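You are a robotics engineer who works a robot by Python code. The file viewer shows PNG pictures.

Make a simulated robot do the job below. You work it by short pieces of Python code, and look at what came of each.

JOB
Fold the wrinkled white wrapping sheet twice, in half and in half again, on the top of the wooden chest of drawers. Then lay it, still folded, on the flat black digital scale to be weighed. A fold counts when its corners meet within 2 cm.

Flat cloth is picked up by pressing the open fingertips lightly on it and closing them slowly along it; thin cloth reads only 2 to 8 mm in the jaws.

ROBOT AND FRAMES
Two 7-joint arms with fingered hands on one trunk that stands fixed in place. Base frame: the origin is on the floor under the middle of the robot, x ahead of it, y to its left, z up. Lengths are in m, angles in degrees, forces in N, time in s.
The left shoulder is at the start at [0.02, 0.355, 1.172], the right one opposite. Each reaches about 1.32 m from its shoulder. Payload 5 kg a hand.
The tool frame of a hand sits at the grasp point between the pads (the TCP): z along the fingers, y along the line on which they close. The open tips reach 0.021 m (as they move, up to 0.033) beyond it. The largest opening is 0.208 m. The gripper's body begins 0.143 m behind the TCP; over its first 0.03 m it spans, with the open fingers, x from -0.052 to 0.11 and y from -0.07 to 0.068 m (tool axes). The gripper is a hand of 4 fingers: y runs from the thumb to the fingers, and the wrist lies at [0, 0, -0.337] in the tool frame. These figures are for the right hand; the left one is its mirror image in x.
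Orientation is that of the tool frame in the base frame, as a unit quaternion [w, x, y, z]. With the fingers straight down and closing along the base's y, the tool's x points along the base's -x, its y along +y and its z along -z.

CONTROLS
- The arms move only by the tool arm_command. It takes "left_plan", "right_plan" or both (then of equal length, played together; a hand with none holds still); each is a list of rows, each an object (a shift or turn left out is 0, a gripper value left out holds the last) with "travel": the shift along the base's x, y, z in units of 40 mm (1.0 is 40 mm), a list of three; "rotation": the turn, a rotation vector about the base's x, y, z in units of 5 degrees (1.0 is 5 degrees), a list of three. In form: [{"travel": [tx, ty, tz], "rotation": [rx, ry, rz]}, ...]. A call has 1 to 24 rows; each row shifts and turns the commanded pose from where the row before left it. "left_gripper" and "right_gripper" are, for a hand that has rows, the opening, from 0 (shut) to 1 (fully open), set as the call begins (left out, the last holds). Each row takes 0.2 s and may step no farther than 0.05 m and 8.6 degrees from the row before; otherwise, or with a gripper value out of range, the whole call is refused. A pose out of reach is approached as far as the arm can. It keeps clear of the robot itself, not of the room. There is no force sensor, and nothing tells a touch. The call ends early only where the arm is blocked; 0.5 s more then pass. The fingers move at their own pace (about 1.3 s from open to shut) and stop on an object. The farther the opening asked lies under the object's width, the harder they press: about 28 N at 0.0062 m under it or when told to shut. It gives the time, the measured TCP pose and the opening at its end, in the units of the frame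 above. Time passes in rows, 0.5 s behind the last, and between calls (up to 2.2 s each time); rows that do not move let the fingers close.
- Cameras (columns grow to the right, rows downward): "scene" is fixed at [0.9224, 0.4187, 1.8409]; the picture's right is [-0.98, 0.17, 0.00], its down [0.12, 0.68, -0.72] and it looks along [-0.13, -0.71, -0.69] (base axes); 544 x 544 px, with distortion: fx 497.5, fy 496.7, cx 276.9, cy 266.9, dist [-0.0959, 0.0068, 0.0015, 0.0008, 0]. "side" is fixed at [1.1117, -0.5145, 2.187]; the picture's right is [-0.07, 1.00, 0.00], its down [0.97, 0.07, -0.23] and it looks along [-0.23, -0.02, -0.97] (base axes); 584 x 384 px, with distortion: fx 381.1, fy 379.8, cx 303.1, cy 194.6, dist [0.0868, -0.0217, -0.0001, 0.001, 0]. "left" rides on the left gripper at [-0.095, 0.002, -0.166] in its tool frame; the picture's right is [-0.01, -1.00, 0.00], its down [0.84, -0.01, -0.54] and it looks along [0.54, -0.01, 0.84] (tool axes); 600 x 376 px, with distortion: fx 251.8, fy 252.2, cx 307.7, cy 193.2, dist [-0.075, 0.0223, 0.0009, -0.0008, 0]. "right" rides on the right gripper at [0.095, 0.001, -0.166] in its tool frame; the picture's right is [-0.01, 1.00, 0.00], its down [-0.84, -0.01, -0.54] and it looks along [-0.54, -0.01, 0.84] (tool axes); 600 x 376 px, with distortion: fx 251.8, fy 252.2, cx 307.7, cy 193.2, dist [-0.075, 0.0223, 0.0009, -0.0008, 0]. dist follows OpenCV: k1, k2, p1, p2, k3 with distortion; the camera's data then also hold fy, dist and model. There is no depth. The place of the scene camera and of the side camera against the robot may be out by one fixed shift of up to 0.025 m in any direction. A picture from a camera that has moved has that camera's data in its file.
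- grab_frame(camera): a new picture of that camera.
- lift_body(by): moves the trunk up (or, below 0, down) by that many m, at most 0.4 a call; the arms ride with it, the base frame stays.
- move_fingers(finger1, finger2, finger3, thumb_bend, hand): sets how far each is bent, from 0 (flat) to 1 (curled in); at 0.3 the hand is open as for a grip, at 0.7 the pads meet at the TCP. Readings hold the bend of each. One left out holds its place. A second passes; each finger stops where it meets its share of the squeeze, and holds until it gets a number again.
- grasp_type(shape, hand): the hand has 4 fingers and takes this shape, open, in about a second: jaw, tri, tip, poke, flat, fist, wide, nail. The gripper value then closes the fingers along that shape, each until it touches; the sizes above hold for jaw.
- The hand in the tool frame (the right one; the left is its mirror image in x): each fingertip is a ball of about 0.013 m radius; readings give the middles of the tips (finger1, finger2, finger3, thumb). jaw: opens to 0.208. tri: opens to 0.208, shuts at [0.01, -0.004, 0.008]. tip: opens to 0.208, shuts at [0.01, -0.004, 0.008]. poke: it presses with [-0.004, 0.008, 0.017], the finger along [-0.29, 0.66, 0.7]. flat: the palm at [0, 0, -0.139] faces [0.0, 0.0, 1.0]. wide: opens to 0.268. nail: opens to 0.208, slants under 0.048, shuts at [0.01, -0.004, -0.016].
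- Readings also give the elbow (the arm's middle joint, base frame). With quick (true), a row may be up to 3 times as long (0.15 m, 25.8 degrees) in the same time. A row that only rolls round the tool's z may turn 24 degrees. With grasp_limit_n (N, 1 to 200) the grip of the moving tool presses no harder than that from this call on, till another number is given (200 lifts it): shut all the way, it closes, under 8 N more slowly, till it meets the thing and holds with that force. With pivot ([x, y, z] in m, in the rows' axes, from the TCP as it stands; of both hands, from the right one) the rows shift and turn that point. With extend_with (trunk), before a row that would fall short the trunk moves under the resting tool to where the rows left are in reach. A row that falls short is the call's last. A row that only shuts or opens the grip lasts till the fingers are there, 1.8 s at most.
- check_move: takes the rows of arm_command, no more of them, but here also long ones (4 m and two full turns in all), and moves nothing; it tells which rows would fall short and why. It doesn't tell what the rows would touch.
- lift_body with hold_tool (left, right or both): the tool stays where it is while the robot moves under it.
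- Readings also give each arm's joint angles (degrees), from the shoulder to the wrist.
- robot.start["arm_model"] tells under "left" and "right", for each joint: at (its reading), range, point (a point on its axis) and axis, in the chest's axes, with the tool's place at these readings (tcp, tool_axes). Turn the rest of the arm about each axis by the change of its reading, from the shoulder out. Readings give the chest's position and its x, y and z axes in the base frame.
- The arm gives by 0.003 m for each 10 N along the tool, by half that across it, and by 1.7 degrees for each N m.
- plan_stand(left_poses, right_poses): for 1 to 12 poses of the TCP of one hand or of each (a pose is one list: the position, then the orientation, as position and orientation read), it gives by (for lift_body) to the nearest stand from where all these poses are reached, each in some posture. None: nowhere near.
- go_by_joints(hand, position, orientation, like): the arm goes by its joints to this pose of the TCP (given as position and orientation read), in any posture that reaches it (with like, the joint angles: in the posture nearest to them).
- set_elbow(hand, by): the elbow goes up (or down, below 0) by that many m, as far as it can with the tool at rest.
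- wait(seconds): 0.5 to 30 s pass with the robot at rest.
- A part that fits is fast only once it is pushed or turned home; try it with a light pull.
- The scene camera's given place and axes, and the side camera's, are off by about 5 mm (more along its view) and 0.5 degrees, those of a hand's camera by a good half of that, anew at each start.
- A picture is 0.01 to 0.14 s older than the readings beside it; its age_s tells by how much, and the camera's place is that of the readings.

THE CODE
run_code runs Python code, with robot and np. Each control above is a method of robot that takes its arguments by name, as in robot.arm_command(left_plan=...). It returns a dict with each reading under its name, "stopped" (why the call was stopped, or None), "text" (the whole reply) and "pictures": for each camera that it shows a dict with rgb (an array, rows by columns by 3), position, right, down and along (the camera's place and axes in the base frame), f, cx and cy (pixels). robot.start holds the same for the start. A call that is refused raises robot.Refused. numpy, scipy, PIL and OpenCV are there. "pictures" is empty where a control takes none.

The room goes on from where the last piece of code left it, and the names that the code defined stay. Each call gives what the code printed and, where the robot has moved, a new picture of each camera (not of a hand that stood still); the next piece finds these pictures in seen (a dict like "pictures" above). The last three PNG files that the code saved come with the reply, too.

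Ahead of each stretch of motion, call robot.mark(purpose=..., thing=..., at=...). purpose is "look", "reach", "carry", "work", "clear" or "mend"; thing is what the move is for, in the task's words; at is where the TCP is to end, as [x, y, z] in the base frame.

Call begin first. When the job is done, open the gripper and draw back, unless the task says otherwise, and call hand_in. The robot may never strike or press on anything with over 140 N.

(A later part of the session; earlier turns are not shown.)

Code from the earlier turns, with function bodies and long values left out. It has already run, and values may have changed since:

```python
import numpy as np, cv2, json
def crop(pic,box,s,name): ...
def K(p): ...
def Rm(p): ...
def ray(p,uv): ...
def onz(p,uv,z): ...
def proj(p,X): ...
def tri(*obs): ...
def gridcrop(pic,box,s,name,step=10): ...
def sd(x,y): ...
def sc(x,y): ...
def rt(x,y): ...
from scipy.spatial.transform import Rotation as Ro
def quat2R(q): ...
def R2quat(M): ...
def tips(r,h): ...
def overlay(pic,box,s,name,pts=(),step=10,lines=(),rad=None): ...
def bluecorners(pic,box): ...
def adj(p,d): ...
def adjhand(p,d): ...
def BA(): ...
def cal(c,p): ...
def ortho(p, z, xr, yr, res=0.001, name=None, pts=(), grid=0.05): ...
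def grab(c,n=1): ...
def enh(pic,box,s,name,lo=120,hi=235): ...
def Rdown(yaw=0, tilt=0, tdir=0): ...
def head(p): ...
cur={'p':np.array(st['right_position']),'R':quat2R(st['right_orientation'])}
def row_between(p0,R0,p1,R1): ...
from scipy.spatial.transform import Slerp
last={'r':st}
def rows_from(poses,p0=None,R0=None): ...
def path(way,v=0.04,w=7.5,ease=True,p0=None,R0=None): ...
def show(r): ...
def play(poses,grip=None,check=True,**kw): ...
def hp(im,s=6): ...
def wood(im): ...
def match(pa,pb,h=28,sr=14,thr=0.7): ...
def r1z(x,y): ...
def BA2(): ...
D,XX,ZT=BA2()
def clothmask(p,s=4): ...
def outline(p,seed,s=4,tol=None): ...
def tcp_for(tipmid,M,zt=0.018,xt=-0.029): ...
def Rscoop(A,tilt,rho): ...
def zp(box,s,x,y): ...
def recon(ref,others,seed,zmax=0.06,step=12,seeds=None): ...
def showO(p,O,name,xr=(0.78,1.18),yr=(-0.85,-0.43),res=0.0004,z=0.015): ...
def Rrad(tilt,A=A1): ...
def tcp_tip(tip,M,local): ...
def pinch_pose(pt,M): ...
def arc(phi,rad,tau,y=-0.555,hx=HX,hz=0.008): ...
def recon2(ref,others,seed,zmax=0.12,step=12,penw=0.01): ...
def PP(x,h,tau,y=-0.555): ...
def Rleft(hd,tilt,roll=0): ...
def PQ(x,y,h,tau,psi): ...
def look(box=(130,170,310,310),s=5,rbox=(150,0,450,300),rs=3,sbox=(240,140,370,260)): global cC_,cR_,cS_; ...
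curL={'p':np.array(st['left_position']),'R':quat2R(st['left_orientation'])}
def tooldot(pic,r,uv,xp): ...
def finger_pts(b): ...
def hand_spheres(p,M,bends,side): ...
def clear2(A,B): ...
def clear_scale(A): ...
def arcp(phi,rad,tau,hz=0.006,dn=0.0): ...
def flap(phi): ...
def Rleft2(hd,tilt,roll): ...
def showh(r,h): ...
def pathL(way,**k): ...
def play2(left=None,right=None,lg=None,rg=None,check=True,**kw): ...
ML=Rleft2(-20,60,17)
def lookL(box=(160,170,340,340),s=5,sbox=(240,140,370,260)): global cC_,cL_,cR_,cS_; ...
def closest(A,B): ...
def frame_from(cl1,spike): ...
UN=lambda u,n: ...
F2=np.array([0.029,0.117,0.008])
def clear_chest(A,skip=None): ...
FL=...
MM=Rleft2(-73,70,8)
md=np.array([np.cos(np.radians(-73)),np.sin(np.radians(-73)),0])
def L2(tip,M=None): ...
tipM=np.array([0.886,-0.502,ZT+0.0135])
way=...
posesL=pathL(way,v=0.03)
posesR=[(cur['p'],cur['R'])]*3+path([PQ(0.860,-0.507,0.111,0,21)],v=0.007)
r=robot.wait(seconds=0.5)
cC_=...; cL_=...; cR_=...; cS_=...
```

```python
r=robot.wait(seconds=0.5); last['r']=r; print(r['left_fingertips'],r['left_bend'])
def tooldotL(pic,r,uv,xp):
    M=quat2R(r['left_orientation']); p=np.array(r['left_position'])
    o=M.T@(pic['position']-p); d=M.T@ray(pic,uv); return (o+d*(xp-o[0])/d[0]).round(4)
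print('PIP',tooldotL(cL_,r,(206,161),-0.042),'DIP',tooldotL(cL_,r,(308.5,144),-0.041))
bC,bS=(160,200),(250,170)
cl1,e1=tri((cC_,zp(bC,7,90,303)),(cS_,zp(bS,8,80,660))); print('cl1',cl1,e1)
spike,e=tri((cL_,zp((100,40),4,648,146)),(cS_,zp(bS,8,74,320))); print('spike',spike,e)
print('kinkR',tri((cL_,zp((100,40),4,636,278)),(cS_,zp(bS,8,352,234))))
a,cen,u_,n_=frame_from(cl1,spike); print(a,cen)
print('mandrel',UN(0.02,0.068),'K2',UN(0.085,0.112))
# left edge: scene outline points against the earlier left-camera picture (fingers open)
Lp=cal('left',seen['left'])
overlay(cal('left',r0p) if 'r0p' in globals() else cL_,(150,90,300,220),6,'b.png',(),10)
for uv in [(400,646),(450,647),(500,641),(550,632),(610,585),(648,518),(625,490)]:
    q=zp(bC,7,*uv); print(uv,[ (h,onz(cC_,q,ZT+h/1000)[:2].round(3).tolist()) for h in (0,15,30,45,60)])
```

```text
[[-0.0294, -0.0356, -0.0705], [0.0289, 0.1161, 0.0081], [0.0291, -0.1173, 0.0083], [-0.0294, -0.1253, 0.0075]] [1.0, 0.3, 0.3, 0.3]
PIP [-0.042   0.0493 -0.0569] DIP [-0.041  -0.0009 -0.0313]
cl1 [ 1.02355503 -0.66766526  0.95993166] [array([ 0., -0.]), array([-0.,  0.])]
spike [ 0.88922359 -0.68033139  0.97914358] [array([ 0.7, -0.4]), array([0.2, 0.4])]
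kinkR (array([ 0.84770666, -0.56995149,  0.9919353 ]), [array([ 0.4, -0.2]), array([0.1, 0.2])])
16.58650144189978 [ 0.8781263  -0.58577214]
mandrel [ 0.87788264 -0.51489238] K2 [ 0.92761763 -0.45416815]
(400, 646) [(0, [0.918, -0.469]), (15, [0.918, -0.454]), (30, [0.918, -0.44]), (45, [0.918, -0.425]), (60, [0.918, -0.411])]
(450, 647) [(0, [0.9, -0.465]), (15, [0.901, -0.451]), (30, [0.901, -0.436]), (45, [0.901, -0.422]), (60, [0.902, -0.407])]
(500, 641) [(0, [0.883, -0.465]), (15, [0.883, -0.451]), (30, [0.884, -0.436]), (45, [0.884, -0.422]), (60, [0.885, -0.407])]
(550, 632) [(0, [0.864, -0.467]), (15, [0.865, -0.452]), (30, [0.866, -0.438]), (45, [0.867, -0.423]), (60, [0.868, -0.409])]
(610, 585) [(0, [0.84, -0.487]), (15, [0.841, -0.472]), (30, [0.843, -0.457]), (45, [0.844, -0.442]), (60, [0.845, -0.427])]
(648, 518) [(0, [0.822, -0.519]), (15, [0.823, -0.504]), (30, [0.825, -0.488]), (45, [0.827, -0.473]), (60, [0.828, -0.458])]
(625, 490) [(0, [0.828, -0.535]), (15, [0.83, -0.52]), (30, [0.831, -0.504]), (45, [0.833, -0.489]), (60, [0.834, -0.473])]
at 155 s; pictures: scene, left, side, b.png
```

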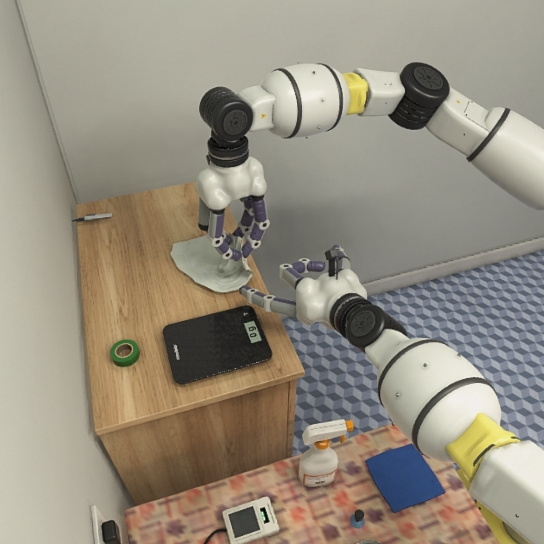

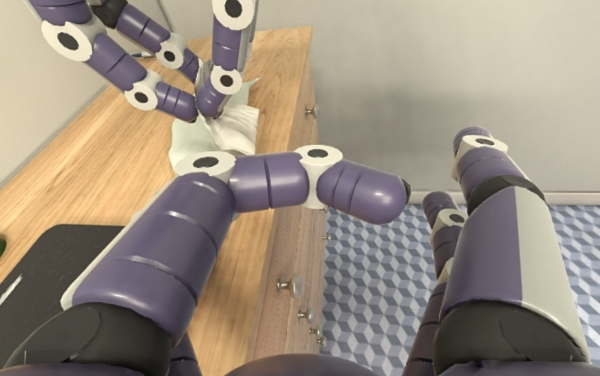

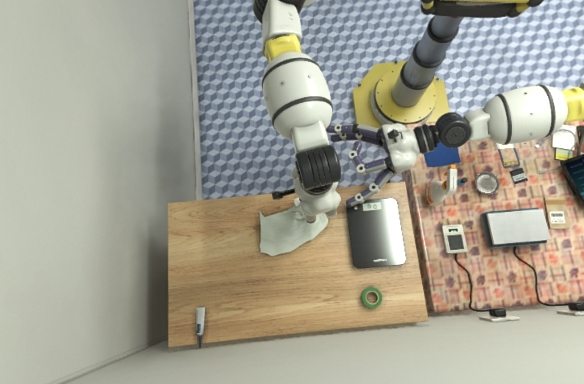

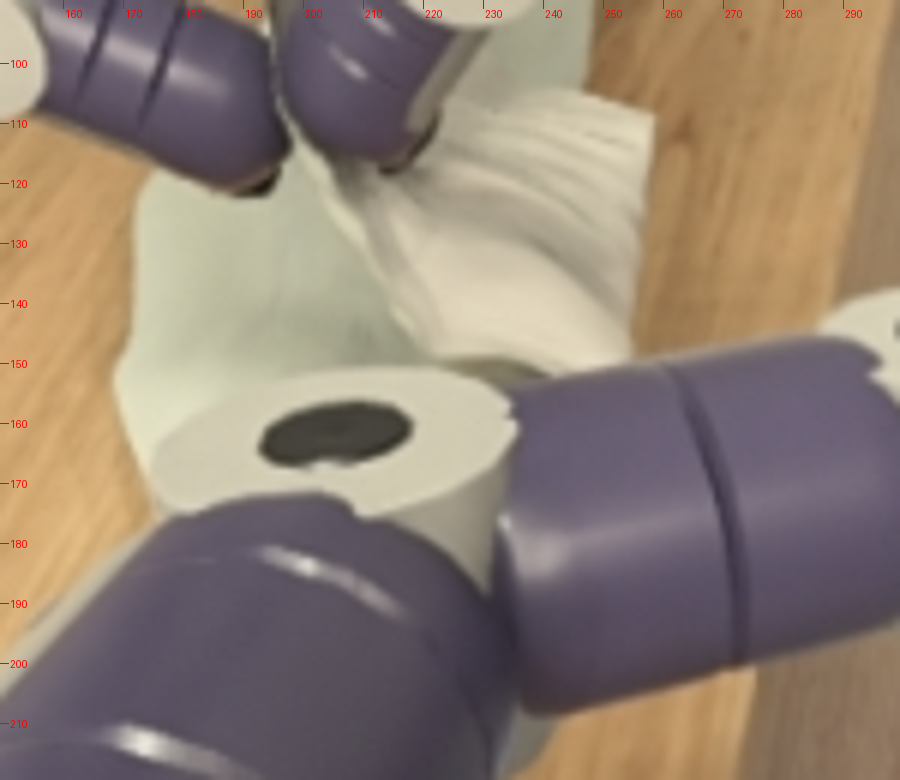

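```python
def finger_pts(b):
    k=np.array([[[.117,.008],[.115,-.024],[.099,-.075]],[[.048,.008],[.075,-.013],[.087,-.068]],[[.013,.008],[.039,-.009],[.061,-.059]],[[-.036,-.07],[-.005,-.036],[.049,-.057]]])
    bs=[0.3,0.565,0.7,1.0]
    J=np.array([[np.interp(b,bs,k[:,j,c]) for c in (0,1)] for j in range(3)]+[[.045,-.135]])
    out=[]
    for j in range(3):
        n=4 if j==0 else 6
        for t in np.linspace(0,1,n,endpoint=False): out.append(J[j]*(1-t)+J[j+1]*t)
    return np.array(out)
LB=[1.0,.3,.3,.3]
tipM=np.array([0.879,-0.513,ZT+0.013])
posesL=pathL([L2(tipM-0.055*md+[0,0,0.022]),L2(tipM-0.004*md+[0,0,0.012]),L2(tipM)],v=0.02)
Bn=hand_spheres(cur['p'],cur['R'],[.7]*4,'right')
for p,M in posesL:
    A=hand_spheres(p,M,LB,'left'); print(p.round(3),'right',closest(A,Bn)[0],'scale',round(clear_scale(A),3),'chest',round(clear_chest(A,1),3))
PSI=20.0; uu=np.array([np.cos(np.radians(PSI)),np.sin(np.radians(PSI))])
def invol(th,tau,ell=0.126,rho=0.018,lag=0.0,psi=PSI):
    t=np.radians(th); s=-rho*np.sin(t)-(ell-lag-rho*t)*np.cos(t); h=rho*(1-np.cos(t))+(ell-lag-rho*t)*np.sin(t)
    q=tipM[:2]+s*uu+0.002*np.array([-uu[1],uu[0]]); return PQ(q[0],q[1],h,tau,psi)
seqR=[invol(92,0),invol(104,1),invol(116,2,lag=.001),invol(128,4,lag=.002),invol(140,6,lag=.003),invol(152,8,lag=.004),invol(164,9,lag=.005),invol(176,9,lag=.006)]
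AL=hand_spheres(*L2(tipM),LB,'left')
for q in seqR: print(q[0].round(3),closest(AL,hand_spheres(*q,[.7]*4,'right')))
print(robot.check_move(left_plan=rows_from(posesL,curL['p'],curL['R']))['text']); print(robot.check_move(right_plan=rows_from(seqR))['text'])
```

```text
[ 0.737 -0.431  1.032] right 0.063 scale 0.03 chest 0.086
[ 0.739 -0.447  1.022] right 0.056 scale 0.024 chest 0.076
[ 0.741 -0.462  1.013] right 0.052 scale 0.02 chest 0.068
[ 0.744 -0.478  1.006] right 0.051 scale 0.018 chest 0.061
[ 0.748 -0.494  1.   ] right 0.038 scale 0.018 chest 0.056
[ 0.753 -0.513  0.997] right 0.023 scale 0.022 chest 0.052
[ 0.759 -0.532  0.994] right 0.012 scale 0.028 chest 0.049
[ 0.763 -0.543  0.988] right 0.013 scale 0.03 chest 0.042
[ 0.763 -0.545  0.979] right 0.021 scale 0.025 chest 0.033
[ 0.865 -0.516  1.075] (np.float64(0.029), 0, [0.794, -0.492, 1.032], 1, [0.818, -0.502, 1.084])
[ 0.883 -0.509  1.072] (np.float64(0.035), 0, [0.794, -0.492, 1.032], 1, [0.836, -0.496, 1.08])
[ 0.899 -0.503  1.065] (np.float64(0.042), 0, [0.794, -0.492, 1.032], 1, [0.852, -0.49, 1.072])
[ 0.913 -0.499  1.054] (np.float64(0.045), 1, [0.858, -0.471, 0.98], 1, [0.891, -0.476, 1.045])
[ 0.924 -0.495  1.042] (np.float64(0.039), 1, [0.863, -0.478, 0.977], 1, [0.896, -0.474, 1.036])
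[ 0.931 -0.492  1.028] (np.float64(0.028), 1, [0.863, -0.478, 0.977], 1, [0.884, -0.478, 1.031])
[ 0.935 -0.49   1.014] (np.float64(0.016), 1, [0.863, -0.478, 0.977], 1, [0.888, -0.477, 1.016])
[ 0.937 -0.49   1.   ] (np.float64(0.006), 1, [0.868, -0.485, 0.975], 1, [0.889, -0.476, 1.002])
every row is in reach
left fingertips at the last pose, as now bent (base frame): [[0.71, -0.502, 1.026], [0.88, -0.514, 0.965], [0.655, -0.571, 0.934], [0.645, -0.593, 0.988]]
every row is in reach
right fingertips at the last pose, as now bent (base frame): [[0.936, -0.522, 0.988], [0.921, -0.465, 0.989], [0.943, -0.457, 0.993], [0.958, -0.515, 0.992]]
at 158 s; pictures: scene, side
```

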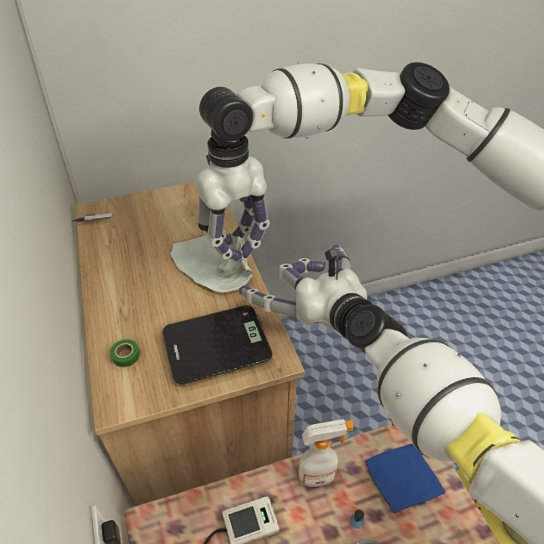

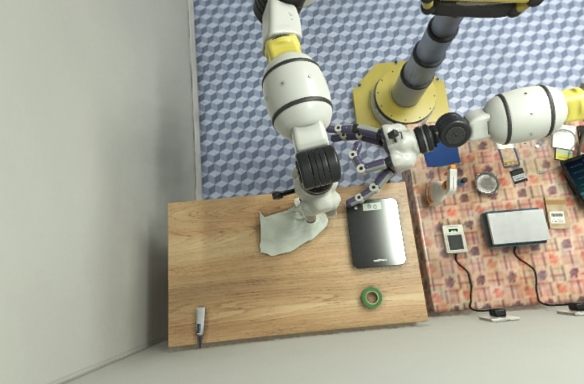

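```python
robot.mark(purpose='reach',thing='wrinkled white wrapping sheet',at=posesL[-1][0].tolist())
r=play2(left=posesL)
robot.mark(purpose='work',thing='wrinkled white wrapping sheet',at=seqR[-1][0].tolist())
r=play2(right=seqR[:6])
def look4(cb=(160,200,300,320),sb=(250,170,370,270),lb=(60,40,360,280),third='left'):
    global cR_,cC_,cS_,cL_
    cR_,cC_,cS_,cL_=cal('right',grab('right',2)),cal('scene',grab('scene',3)),cal('side',grab('side',3)),cal('left',grab('left',2))
    overlay(cC_,cb,7,'a.png',(),10); overlay(cL_ if third=='left' else cR_,lb,3,'b.png',(),20); overlay(cS_,sb,8,'c.png',(),10)
look4()
```

```text
left t 161.8 stopped None p [0.7633, -0.5464, 0.9796] err mm [-0.1 -1.5  1. ] rot err [-0.1  0.  -0. ] gap 0.1033
  joints [82.2, -13.8, -88.6, 59.6, -99.2, 18.9, -97.0] elbow [0.5022, 0.1985, 1.1072] bend [1.0, 0.3, 0.3, 0.3]
  tips [[0.7088, -0.5024, 1.0264], [0.8781, -0.5149, 0.965], [0.6538, -0.5719, 0.9344], [0.6439, -0.5944, 0.9881]]
right t 163.7 stopped None p [0.9316, -0.4916, 1.0286] err mm [0.7 0.4 0.7] rot err [0.2 0.4 0.4] gap 0.0
  joints [-66.6, 145.6, 65.0, 55.4, -67.3, 84.2, -3.0] elbow [0.4323, -0.6168, 1.3326] bend [0.69, 0.71, 0.69, 0.7]
  tips [[0.9291, -0.5234, 1.0182], [0.9152, -0.4664, 1.0182], [0.9366, -0.4593, 1.0218], [0.9532, -0.5156, 1.0212]]
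at 165 s; pictures: scene, right, left, side, a.png, b.png, c.png
```

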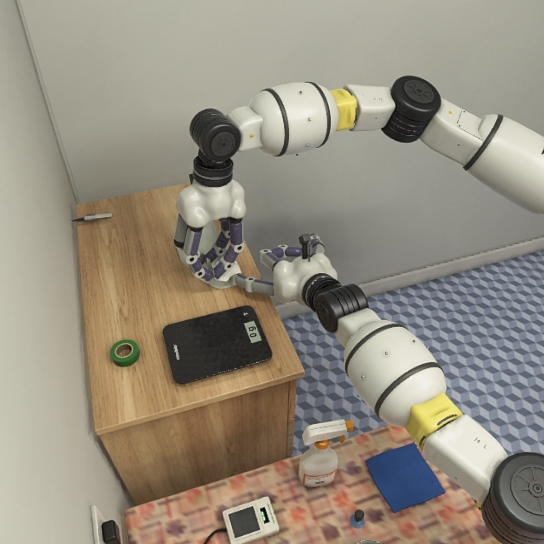

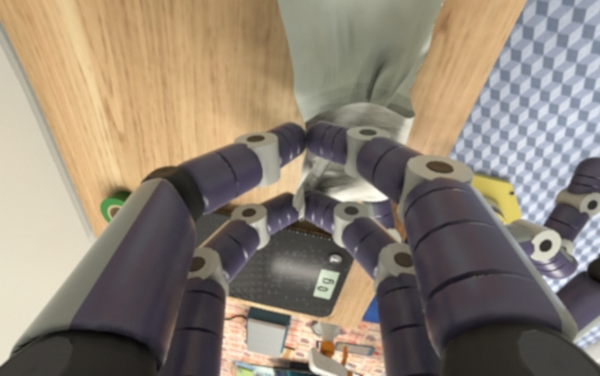

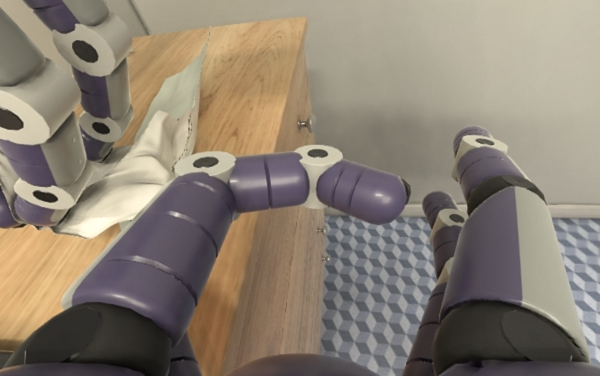

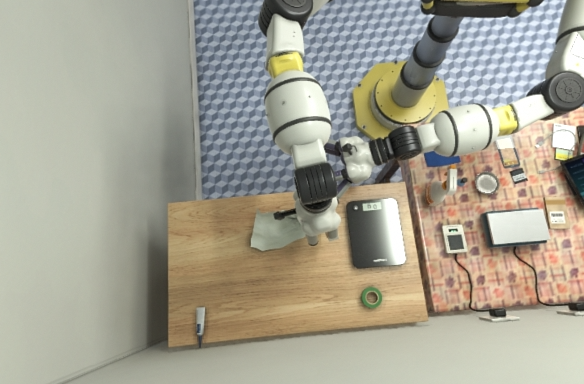

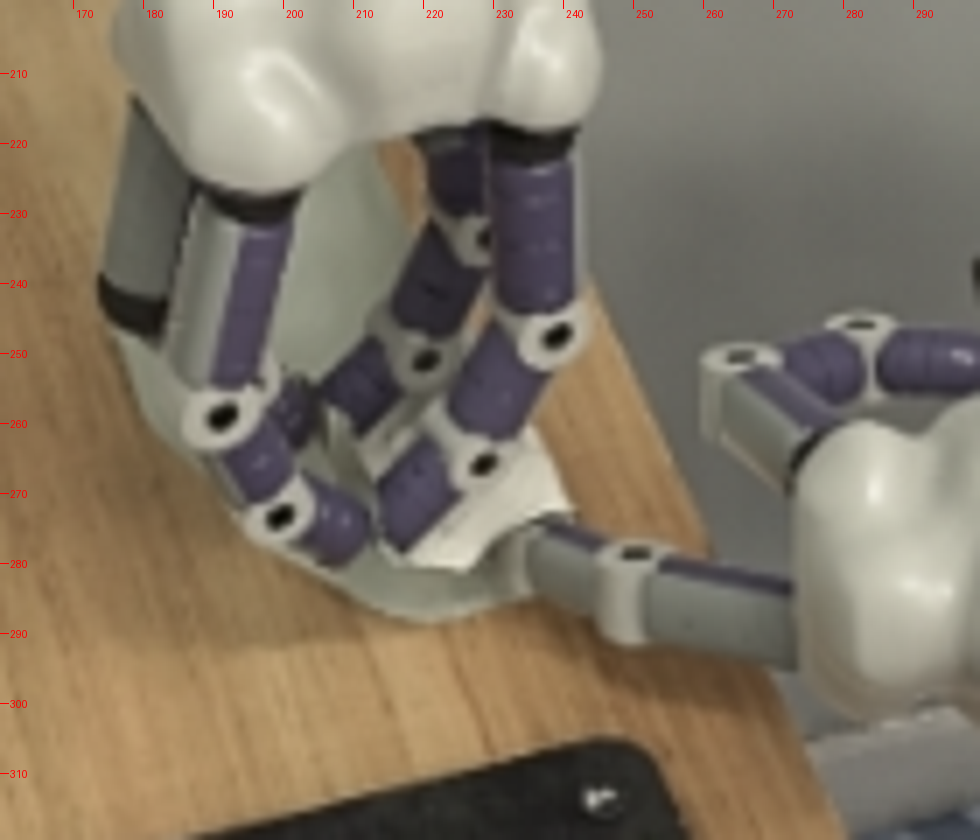

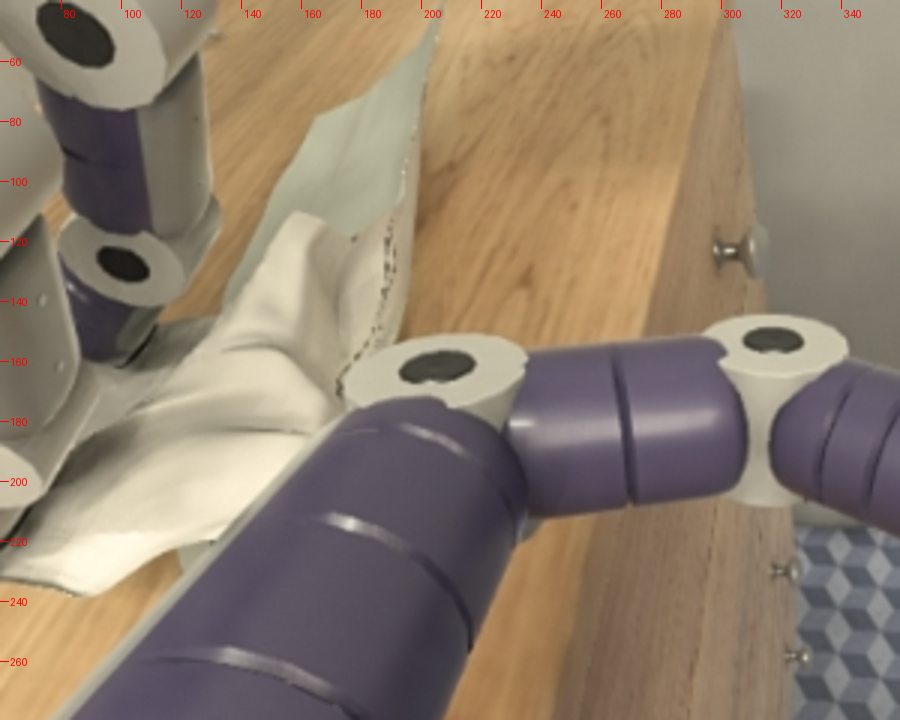

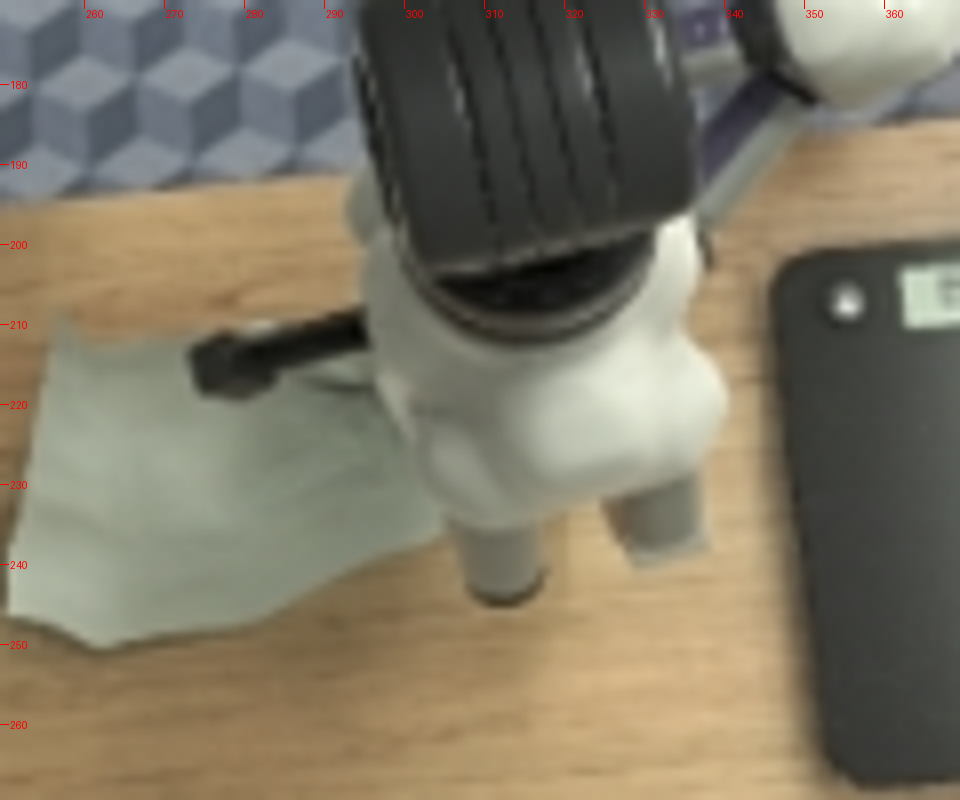

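```python
cS_=cal('side',grab('side',4)); cR_=cal('right',grab('right',3)); cL_=cal('left',grab('left',3)); cC_=cal('scene',grab('scene',4))
overlay(cS_,(235,185,345,265),9,'c.png',(),10); overlay(cL_,(0,0,300,280),3,'b.png',(),20); overlay(cR_,(230,0,480,240),4,'a.png',(),20)
```

```text
at 169 s; pictures: c.png, b.png, a.png
```

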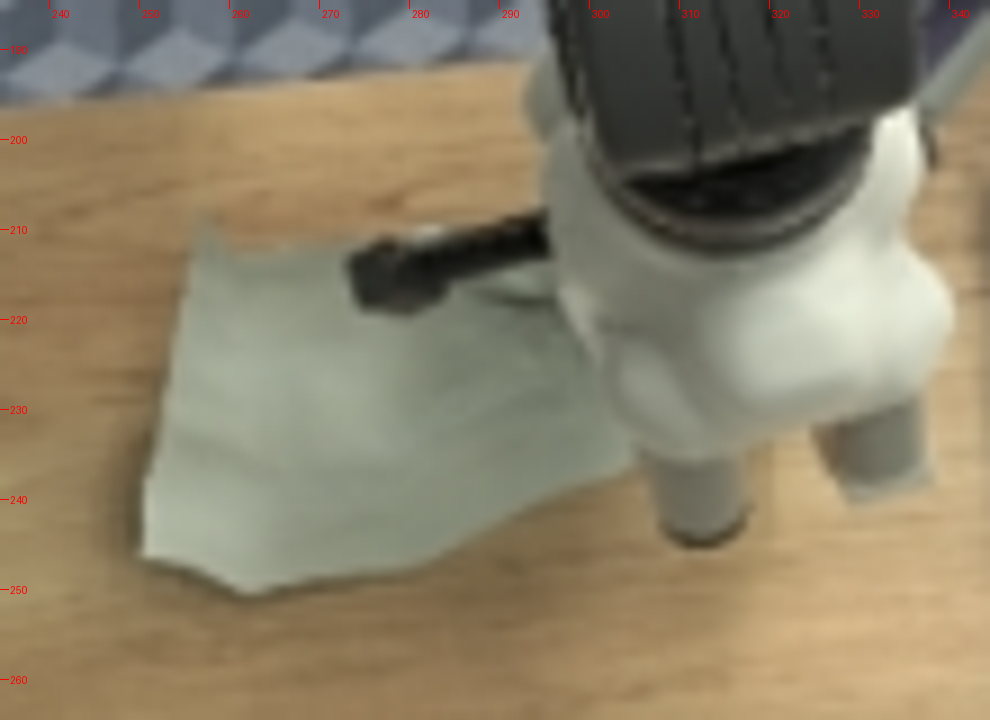

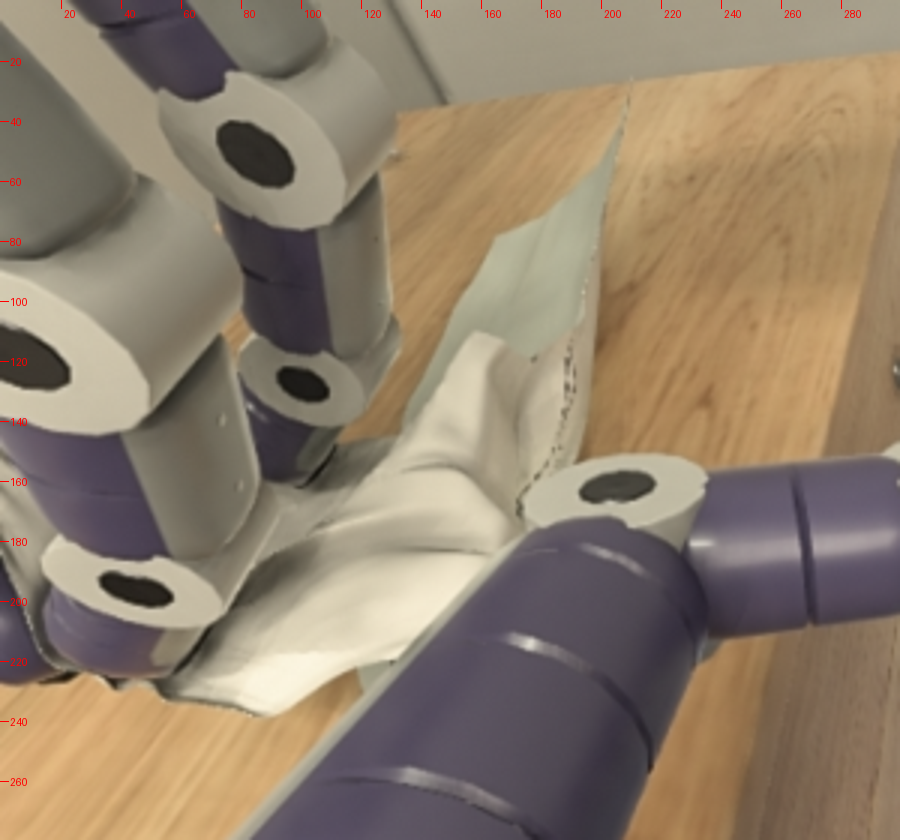

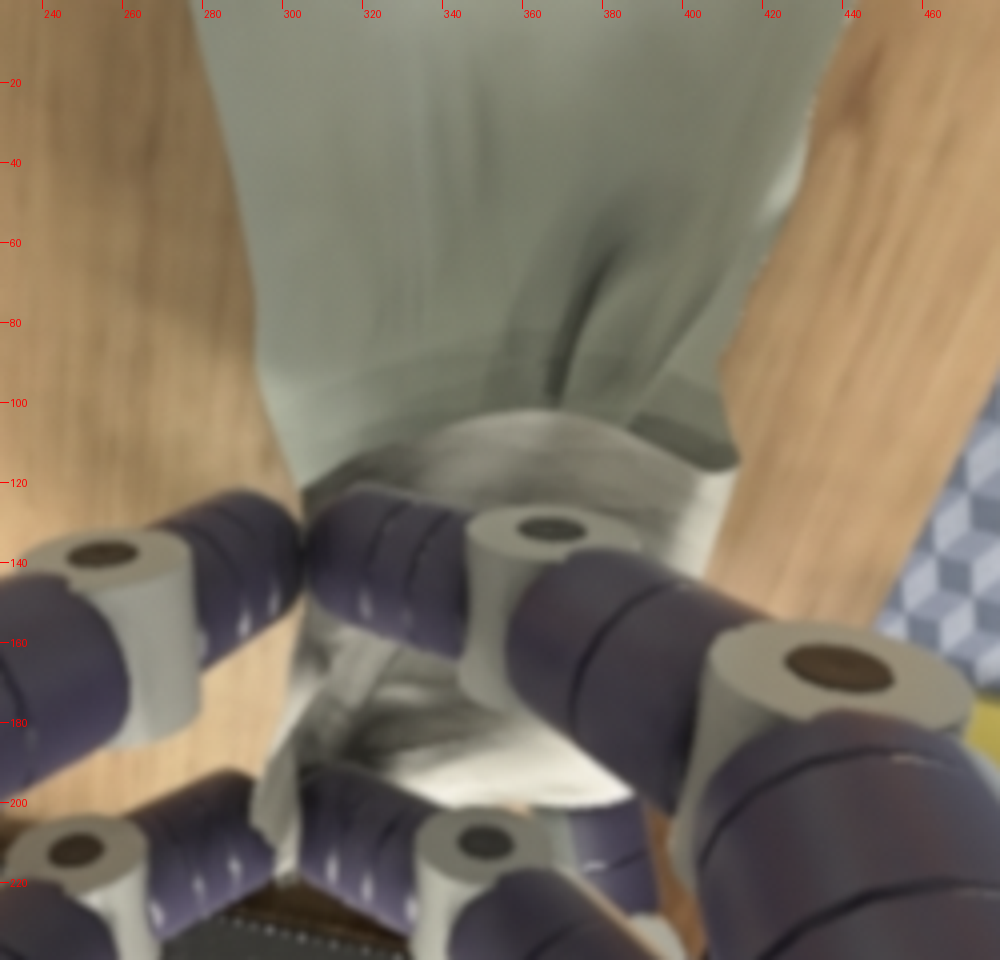

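```python
bS,bL,bR=(235,185),(0,0),(230,0)
cl1,e1=tri((cL_,zp(bL,3,496,237)),(cS_,zp(bS,9,140,555))); print('cl1',cl1,e1)
spike,e=tri((cL_,zp(bL,3,631,78)),(cS_,zp(bS,9,210,205))); print('spike',spike,e)
for uv in [(250,597),(425,567),(530,502),(637,465)]: print('side edge',[onz(cS_,zp(bS,9,*uv),ZT+h)[:2].round(3).tolist() for h in (0.005,0.02)])
for uv in [(190,0),(245,250),(258,365),(303,492)]: print('right edge',[onz(cR_,zp(bR,4,*uv),ZT+h)[:2].round(3).tolist() for h in (0.005,0.02)])
for uv in [(290,560),(340,594),(390,614),(440,620),(490,612),(535,597)]: print('scene edge',[onz(cC_,zp((160,200),7,*uv),ZT+h)[:2].round(3).tolist() for h in (0.003,0.015)])
print('bump',tri((cL_,zp(bL,3,268,715)),(cC_,zp((160,200),7,465,572))))
print('cl3?',[onz(cR_,zp(bR,4,275,870),ZT+h).round(3).tolist() for h in (0.09,0.1,0.11)])
overlay(cC_,(180,230,260,300),12,'a.png',(),10); overlay(cR_,(270,110,350,230),9,'b.png',(),10)
```

```text
cl1 [ 1.00844656 -0.69743933  0.97387101] [array([ 0.4, -0.2]), array([0.1, 0.2])]
spike [ 0.89225962 -0.67679918  1.04273996] [array([-0.7,  0.5]), array([-0.2, -0.2])]
side edge [[1.019, -0.66], [1.02, -0.658]]
side edge [[1.004, -0.598], [1.005, -0.597]]
side edge [[0.978, -0.562], [0.98, -0.561]]
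side edge [[0.962, -0.524], [0.964, -0.524]]
right edge [[0.999, -0.596], [0.995, -0.596]]
right edge [[0.975, -0.557], [0.973, -0.559]]
right edge [[0.966, -0.536], [0.964, -0.539]]
right edge [[0.947, -0.512], [0.946, -0.517]]
scene edge [[0.954, -0.516], [0.954, -0.504]]
scene edge [[0.937, -0.495], [0.937, -0.483]]
scene edge [[0.92, -0.482], [0.92, -0.47]]
scene edge [[0.903, -0.476], [0.903, -0.465]]
scene edge [[0.885, -0.477], [0.885, -0.466]]
scene edge [[0.868, -0.482], [0.869, -0.47]]
bump (array([ 0.89291577, -0.45980364,  0.99377948]), [array([0.2, 0.5]), array([-0.1, -0.1])])
cl3? [[0.926, -0.471, 1.041], [0.926, -0.479, 1.051], [0.927, -0.487, 1.061]]
at 169 s; pictures: a.png, b.png
```

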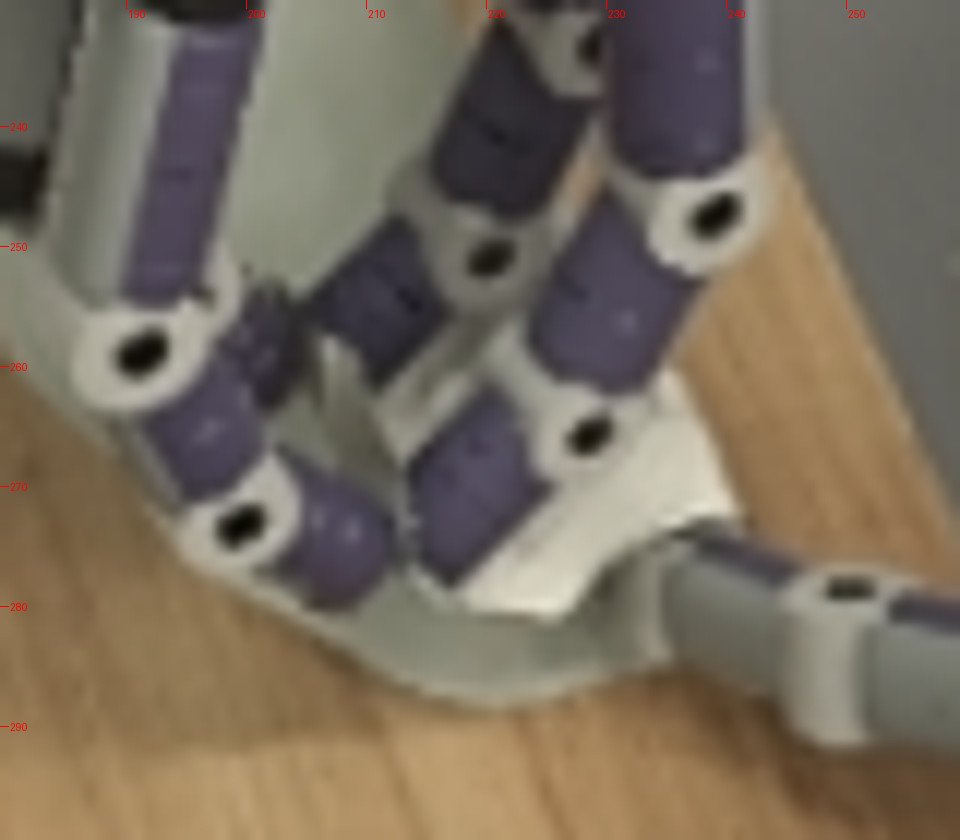

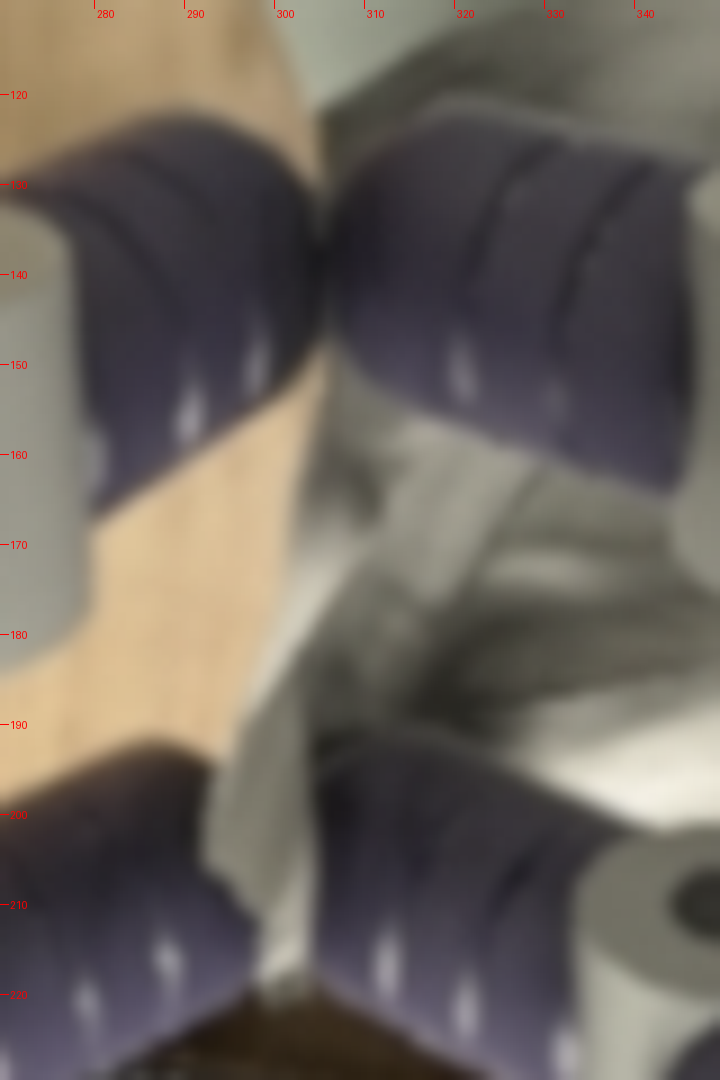

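```python
MM2=Rleft2(-80,70,8)
posesR=path([PQ(0.929,-0.505,0.055,9,17),PQ(0.927,-0.518,0.042,9,14)],v=0.009)
n=len(posesR); sl=Slerp([0,1],Ro.from_matrix([MM,MM2]))
posesL=[L2(tipM,sl((i+1)/n).as_matrix()) for i in range(n)]
for a_,b_ in zip(posesL,posesR):
    A=hand_spheres(*a_,LB,'left'); print(closest(A,hand_spheres(*b_,[.7]*4,'right'))[0],round(clear_scale(A),3),round(clear_chest(A,1),3))
r=play2(left=posesL,right=posesR)
cS_=cal('side',grab('side',3)); cR_=cal('right',grab('right',2)); cL_=cal('left',grab('left',2)); cC_=cal('scene',grab('scene',3))
overlay(cS_,(235,185,345,265),9,'c.png',(),10); overlay(cC_,(170,220,270,300),10,'a.png',(),10); overlay(cR_,(230,0,480,240),4,'b.png',(),20)
```

```text
0.025 0.024 0.032
0.019 0.022 0.031
0.014 0.021 0.031
0.009 0.019 0.03
0.006 0.018 0.03
0.004 0.016 0.029
left t 173.5 stopped None p [0.7618, -0.5309, 0.9794] err mm [ 1.4 -0.3  0.8] rot err [-0.3 -0.1 -0.2] gap 0.1033
  joints [77.1, -13.1, -79.4, 56.7, -81.8, 26.6, -126.0] elbow [0.4976, 0.2032, 1.0713] bend [1.0, 0.3, 0.3, 0.3]
  tips [[0.7131, -0.4802, 1.0259], [0.8796, -0.514, 0.965], [0.6501, -0.5427, 0.9341], [0.6374, -0.5635, 0.9878]]
right t 173.5 stopped None p [0.9266, -0.5199, 0.9999] err mm [ 0.8 -1.6 -1.2] rot err [ 0.3 -0.2  0.1] gap 0.0
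  joints [-66.5, 142.3, 63.0, 59.5, -68.3, 80.2, 3.3] elbow [0.4156, -0.6426, 1.3284] bend [0.69, 0.71, 0.69, 0.7]
  tips [[0.921, -0.5512, 0.9892], [0.9133, -0.493, 0.9893], [0.9352, -0.4883, 0.9935], [0.9456, -0.5461, 0.9928]]
at 175 s; pictures: scene, right, left, side, c.png, a.png, b.png
```

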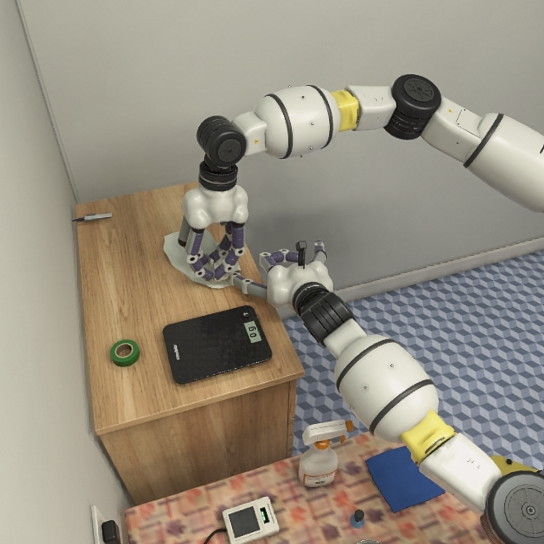

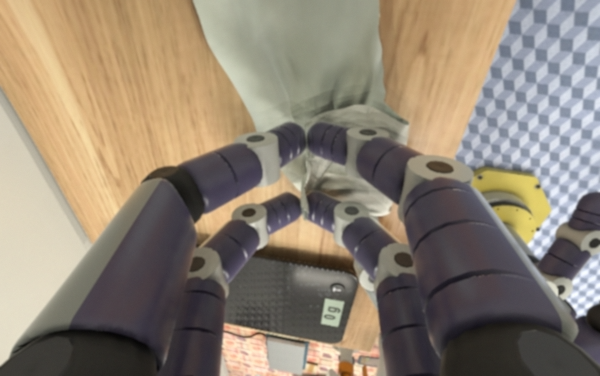

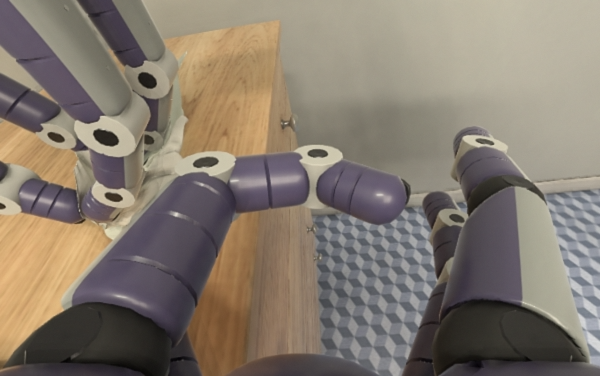

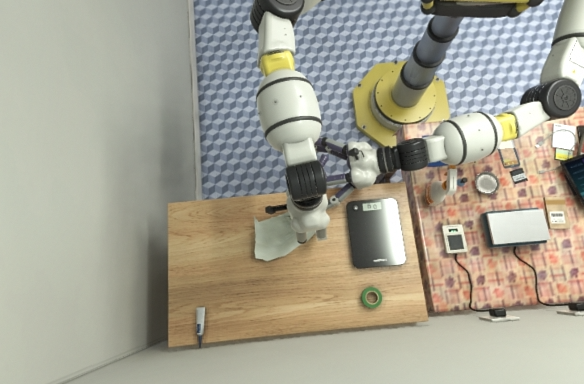

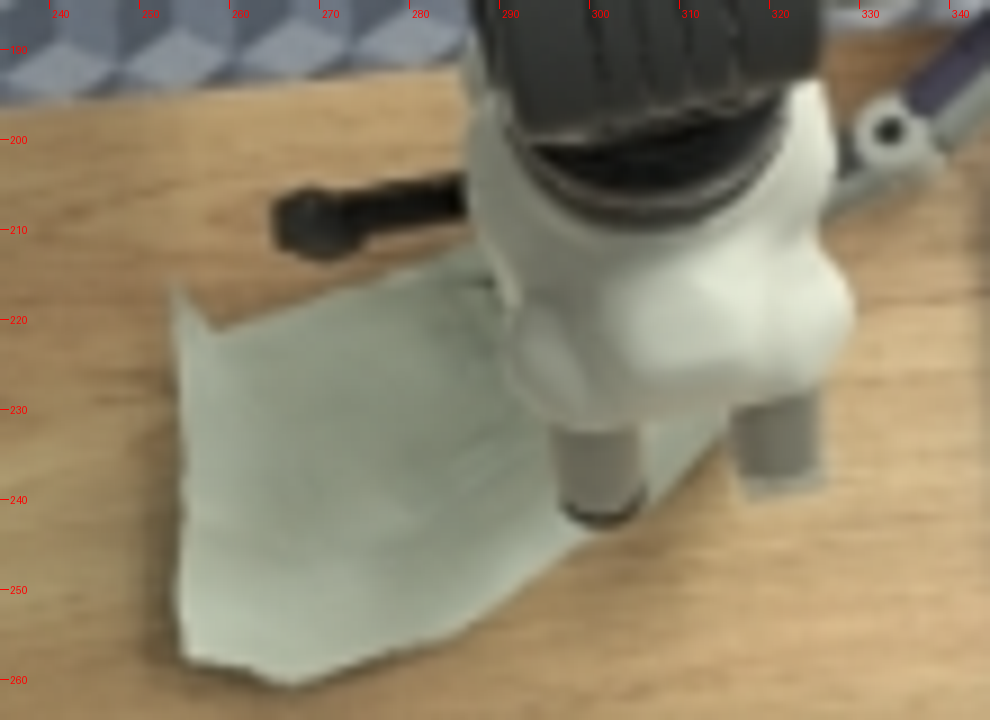

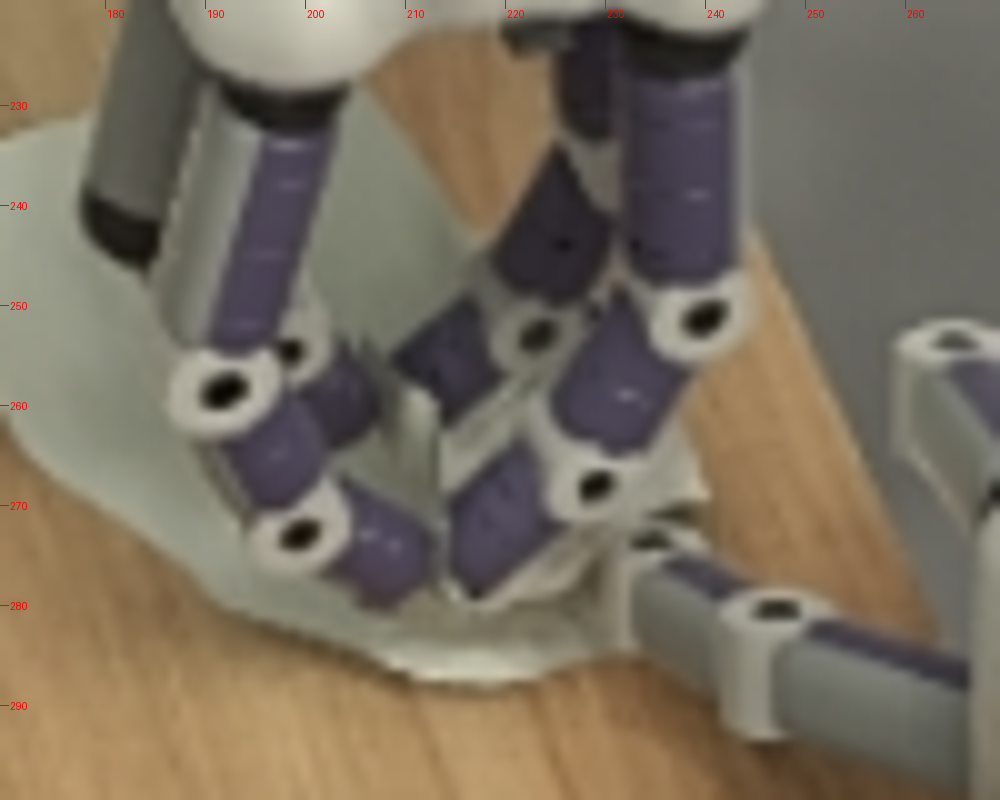

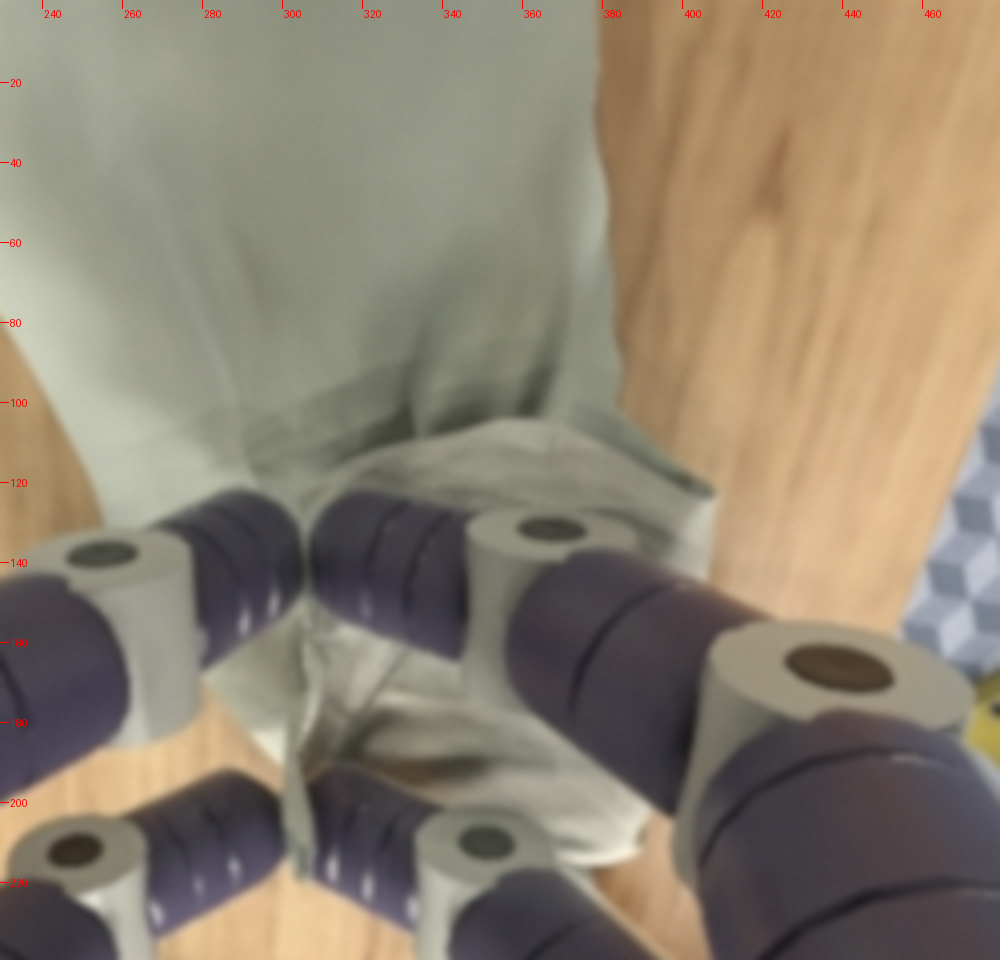

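```python
bS,bR,bC=(235,185),(230,0),(170,220)
overlay(cC_,(150,205,250,295),9,'a.png',(),10)
def fitframe(W,U):
    W=np.array(W)[:,:2];U=np.array(U); a=W-W.mean(0); b=U-U.mean(0)
    th=np.arctan2((b[:,0]*a[:,1]-b[:,1]*a[:,0]).sum(),(a*b).sum()); u=np.array([np.cos(th),np.sin(th)]); n=np.array([-u[1],u[0]])
    c=W.mean(0)-U.mean(0)[0]*u-U.mean(0)[1]*n; return np.degrees(th),c,u,n
print([onz(cS_,zp(bS,9,*uv),ZT+0.02).round(3).tolist() for uv in [(183,659),(292,687),(455,635),(600,535),(720,450)]])
print([onz(cR_,zp(bR,4,*uv),ZT+0.015).round(3).tolist() for uv in [(0,318),(85,450),(105,520),(200,675),(280,760)]])
for uv in [(0,425),(110,515),(225,607),(330,645),(410,678),(480,687),(560,660),(615,655)]: print('scene edge',[onz(cC_,zp(bC,10,*uv),ZT+h)[:2].round(3).tolist() for h in (0.003,0.015)])
print('cl3',tri((cC_,zp(bC,10,420,385)),(cR_,zp(bR,4,303,878))))
```

```text
[[1.043, -0.679, 0.971], [1.05, -0.64, 0.971], [1.028, -0.584, 0.971], [0.99, -0.535, 0.971], [0.956, -0.495, 0.971]]
[[1.004, -0.568, 0.966], [0.984, -0.547, 0.966], [0.978, -0.533, 0.966], [0.952, -0.503, 0.966], [0.93, -0.487, 0.966]]
scene edge [[1.033, -0.596], [1.032, -0.583]]
scene edge [[1.005, -0.556], [1.004, -0.544]]
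scene edge [[0.977, -0.517], [0.976, -0.505]]
scene edge [[0.951, -0.499], [0.951, -0.487]]
scene edge [[0.932, -0.484], [0.932, -0.472]]
scene edge [[0.915, -0.478], [0.915, -0.466]]
scene edge [[0.894, -0.484], [0.894, -0.472]]
scene edge [[0.88, -0.483], [0.881, -0.472]]
cl3 (array([ 0.91991426, -0.50846899,  1.03058642]), [array([ 0.5, -0.1]), array([-1.7, -0.4])])
at 175 s; pictures: a.png
```

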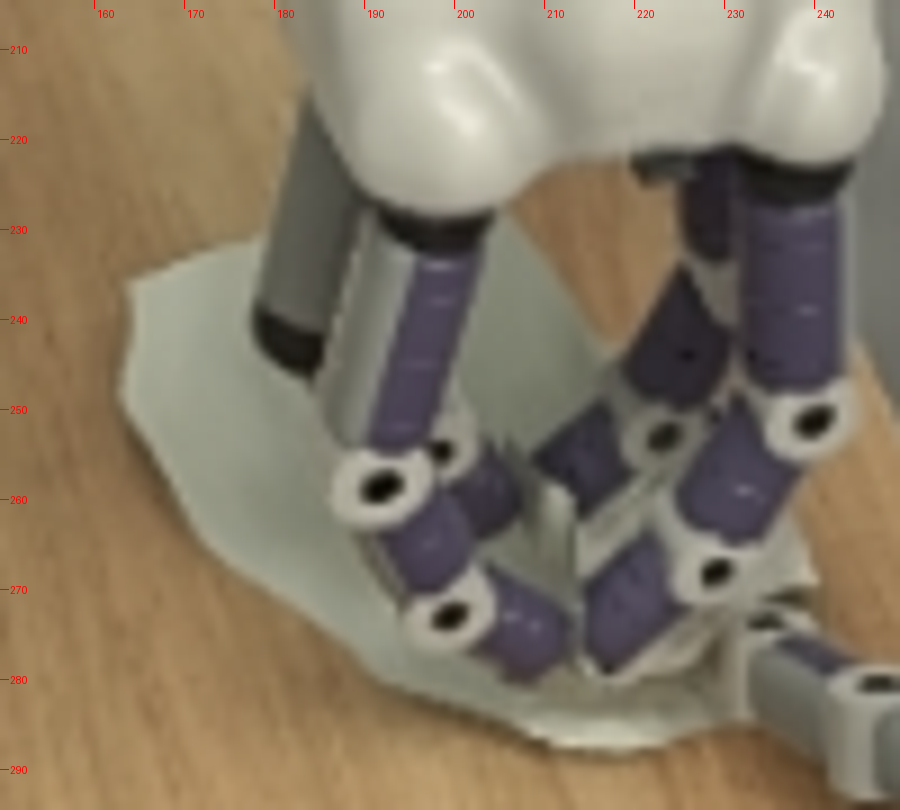

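```python
ax=MM2[:,2]
posesL=[L2(tipM+[0,0,0.003],MM2)]+[L2(tipM+[0,0,0.003]-ax*d*np.array([1,1,0.8]),MM2) for d in (0.012,0.026,0.040,0.052,0.060,0.064)]
posesR=[(cur['p'],cur['R'])]*3+[PQ(0.930,-0.5175,0.037,9,15),PQ(0.933,-0.517,0.030,9,16),PQ(0.935,-0.5165,0.023,9,17),PQ(0.936,-0.516,0.019,9,17),PQ(0.936,-0.516,0.0172,9,17)]
for i,b_ in enumerate(posesR):
    A=hand_spheres(*posesL[min(i,len(posesL)-1)],LB,'left'); print(closest(A,hand_spheres(*b_,[.7]*4,'right'))[0],round(clear_scale(A),3),round(clear_chest(A,1),3))
r=play2(left=posesL,right=posesR)
def look5(sb=(235,185,345,265),cb=(150,205,260,300),rb=(230,0,480,240)):
    global cR_,cC_,cS_,cL_
    cS_=cal('side',grab('side',3)); cR_=cal('right',grab('right',2)); cL_=cal('left',grab('left',2)); cC_=cal('scene',grab('scene',3))
    overlay(cC_,cb,9,'a.png',(),10); overlay(cR_,rb,4,'b.png',(),20); overlay(cS_,sb,9,'c.png',(),10)
look5()
```

```text
0.002 0.019 0.032
0.003 0.016 0.036
0.004 0.014 0.039
0.005 0.015 0.043
0.012 0.014 0.047
0.019 0.014 0.049
0.022 0.014 0.05
0.022 0.014 0.05
left t 179.3 stopped None p [0.7497, -0.4716, 0.9991] err mm [-0.2 -0.2 -0.1] rot err [ 0.   0.  -0.2] gap 0.1033
  joints [80.2, -4.7, -82.6, 68.7, -84.8, 25.2, -116.6] elbow [0.5183, 0.2763, 1.0913] bend [1.0, 0.3, 0.3, 0.3]
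  tips [[0.7011, -0.4211, 1.0459], [0.8675, -0.4547, 0.9846], [0.6379, -0.4831, 0.9539], [0.6253, -0.5042, 1.0075]]
right t 179.3 stopped None p [0.9355, -0.5162, 0.9784] err mm [0.7 0.2 2.1] rot err [-0.1  0.3 -0.1] gap 0.0
  joints [-66.8, 144.1, 59.2, 57.7, -65.3, 77.8, -0.9] elbow [0.4273, -0.6265, 1.3258] bend [0.7, 0.71, 0.69, 0.7]
  tips [[0.9313, -0.5478, 0.968], [0.9205, -0.4902, 0.9675], [0.9425, -0.4843, 0.9718], [0.9557, -0.5415, 0.9713]]
at 179 s; pictures: scene, right, left, side, a.png, b.png, c.png
```

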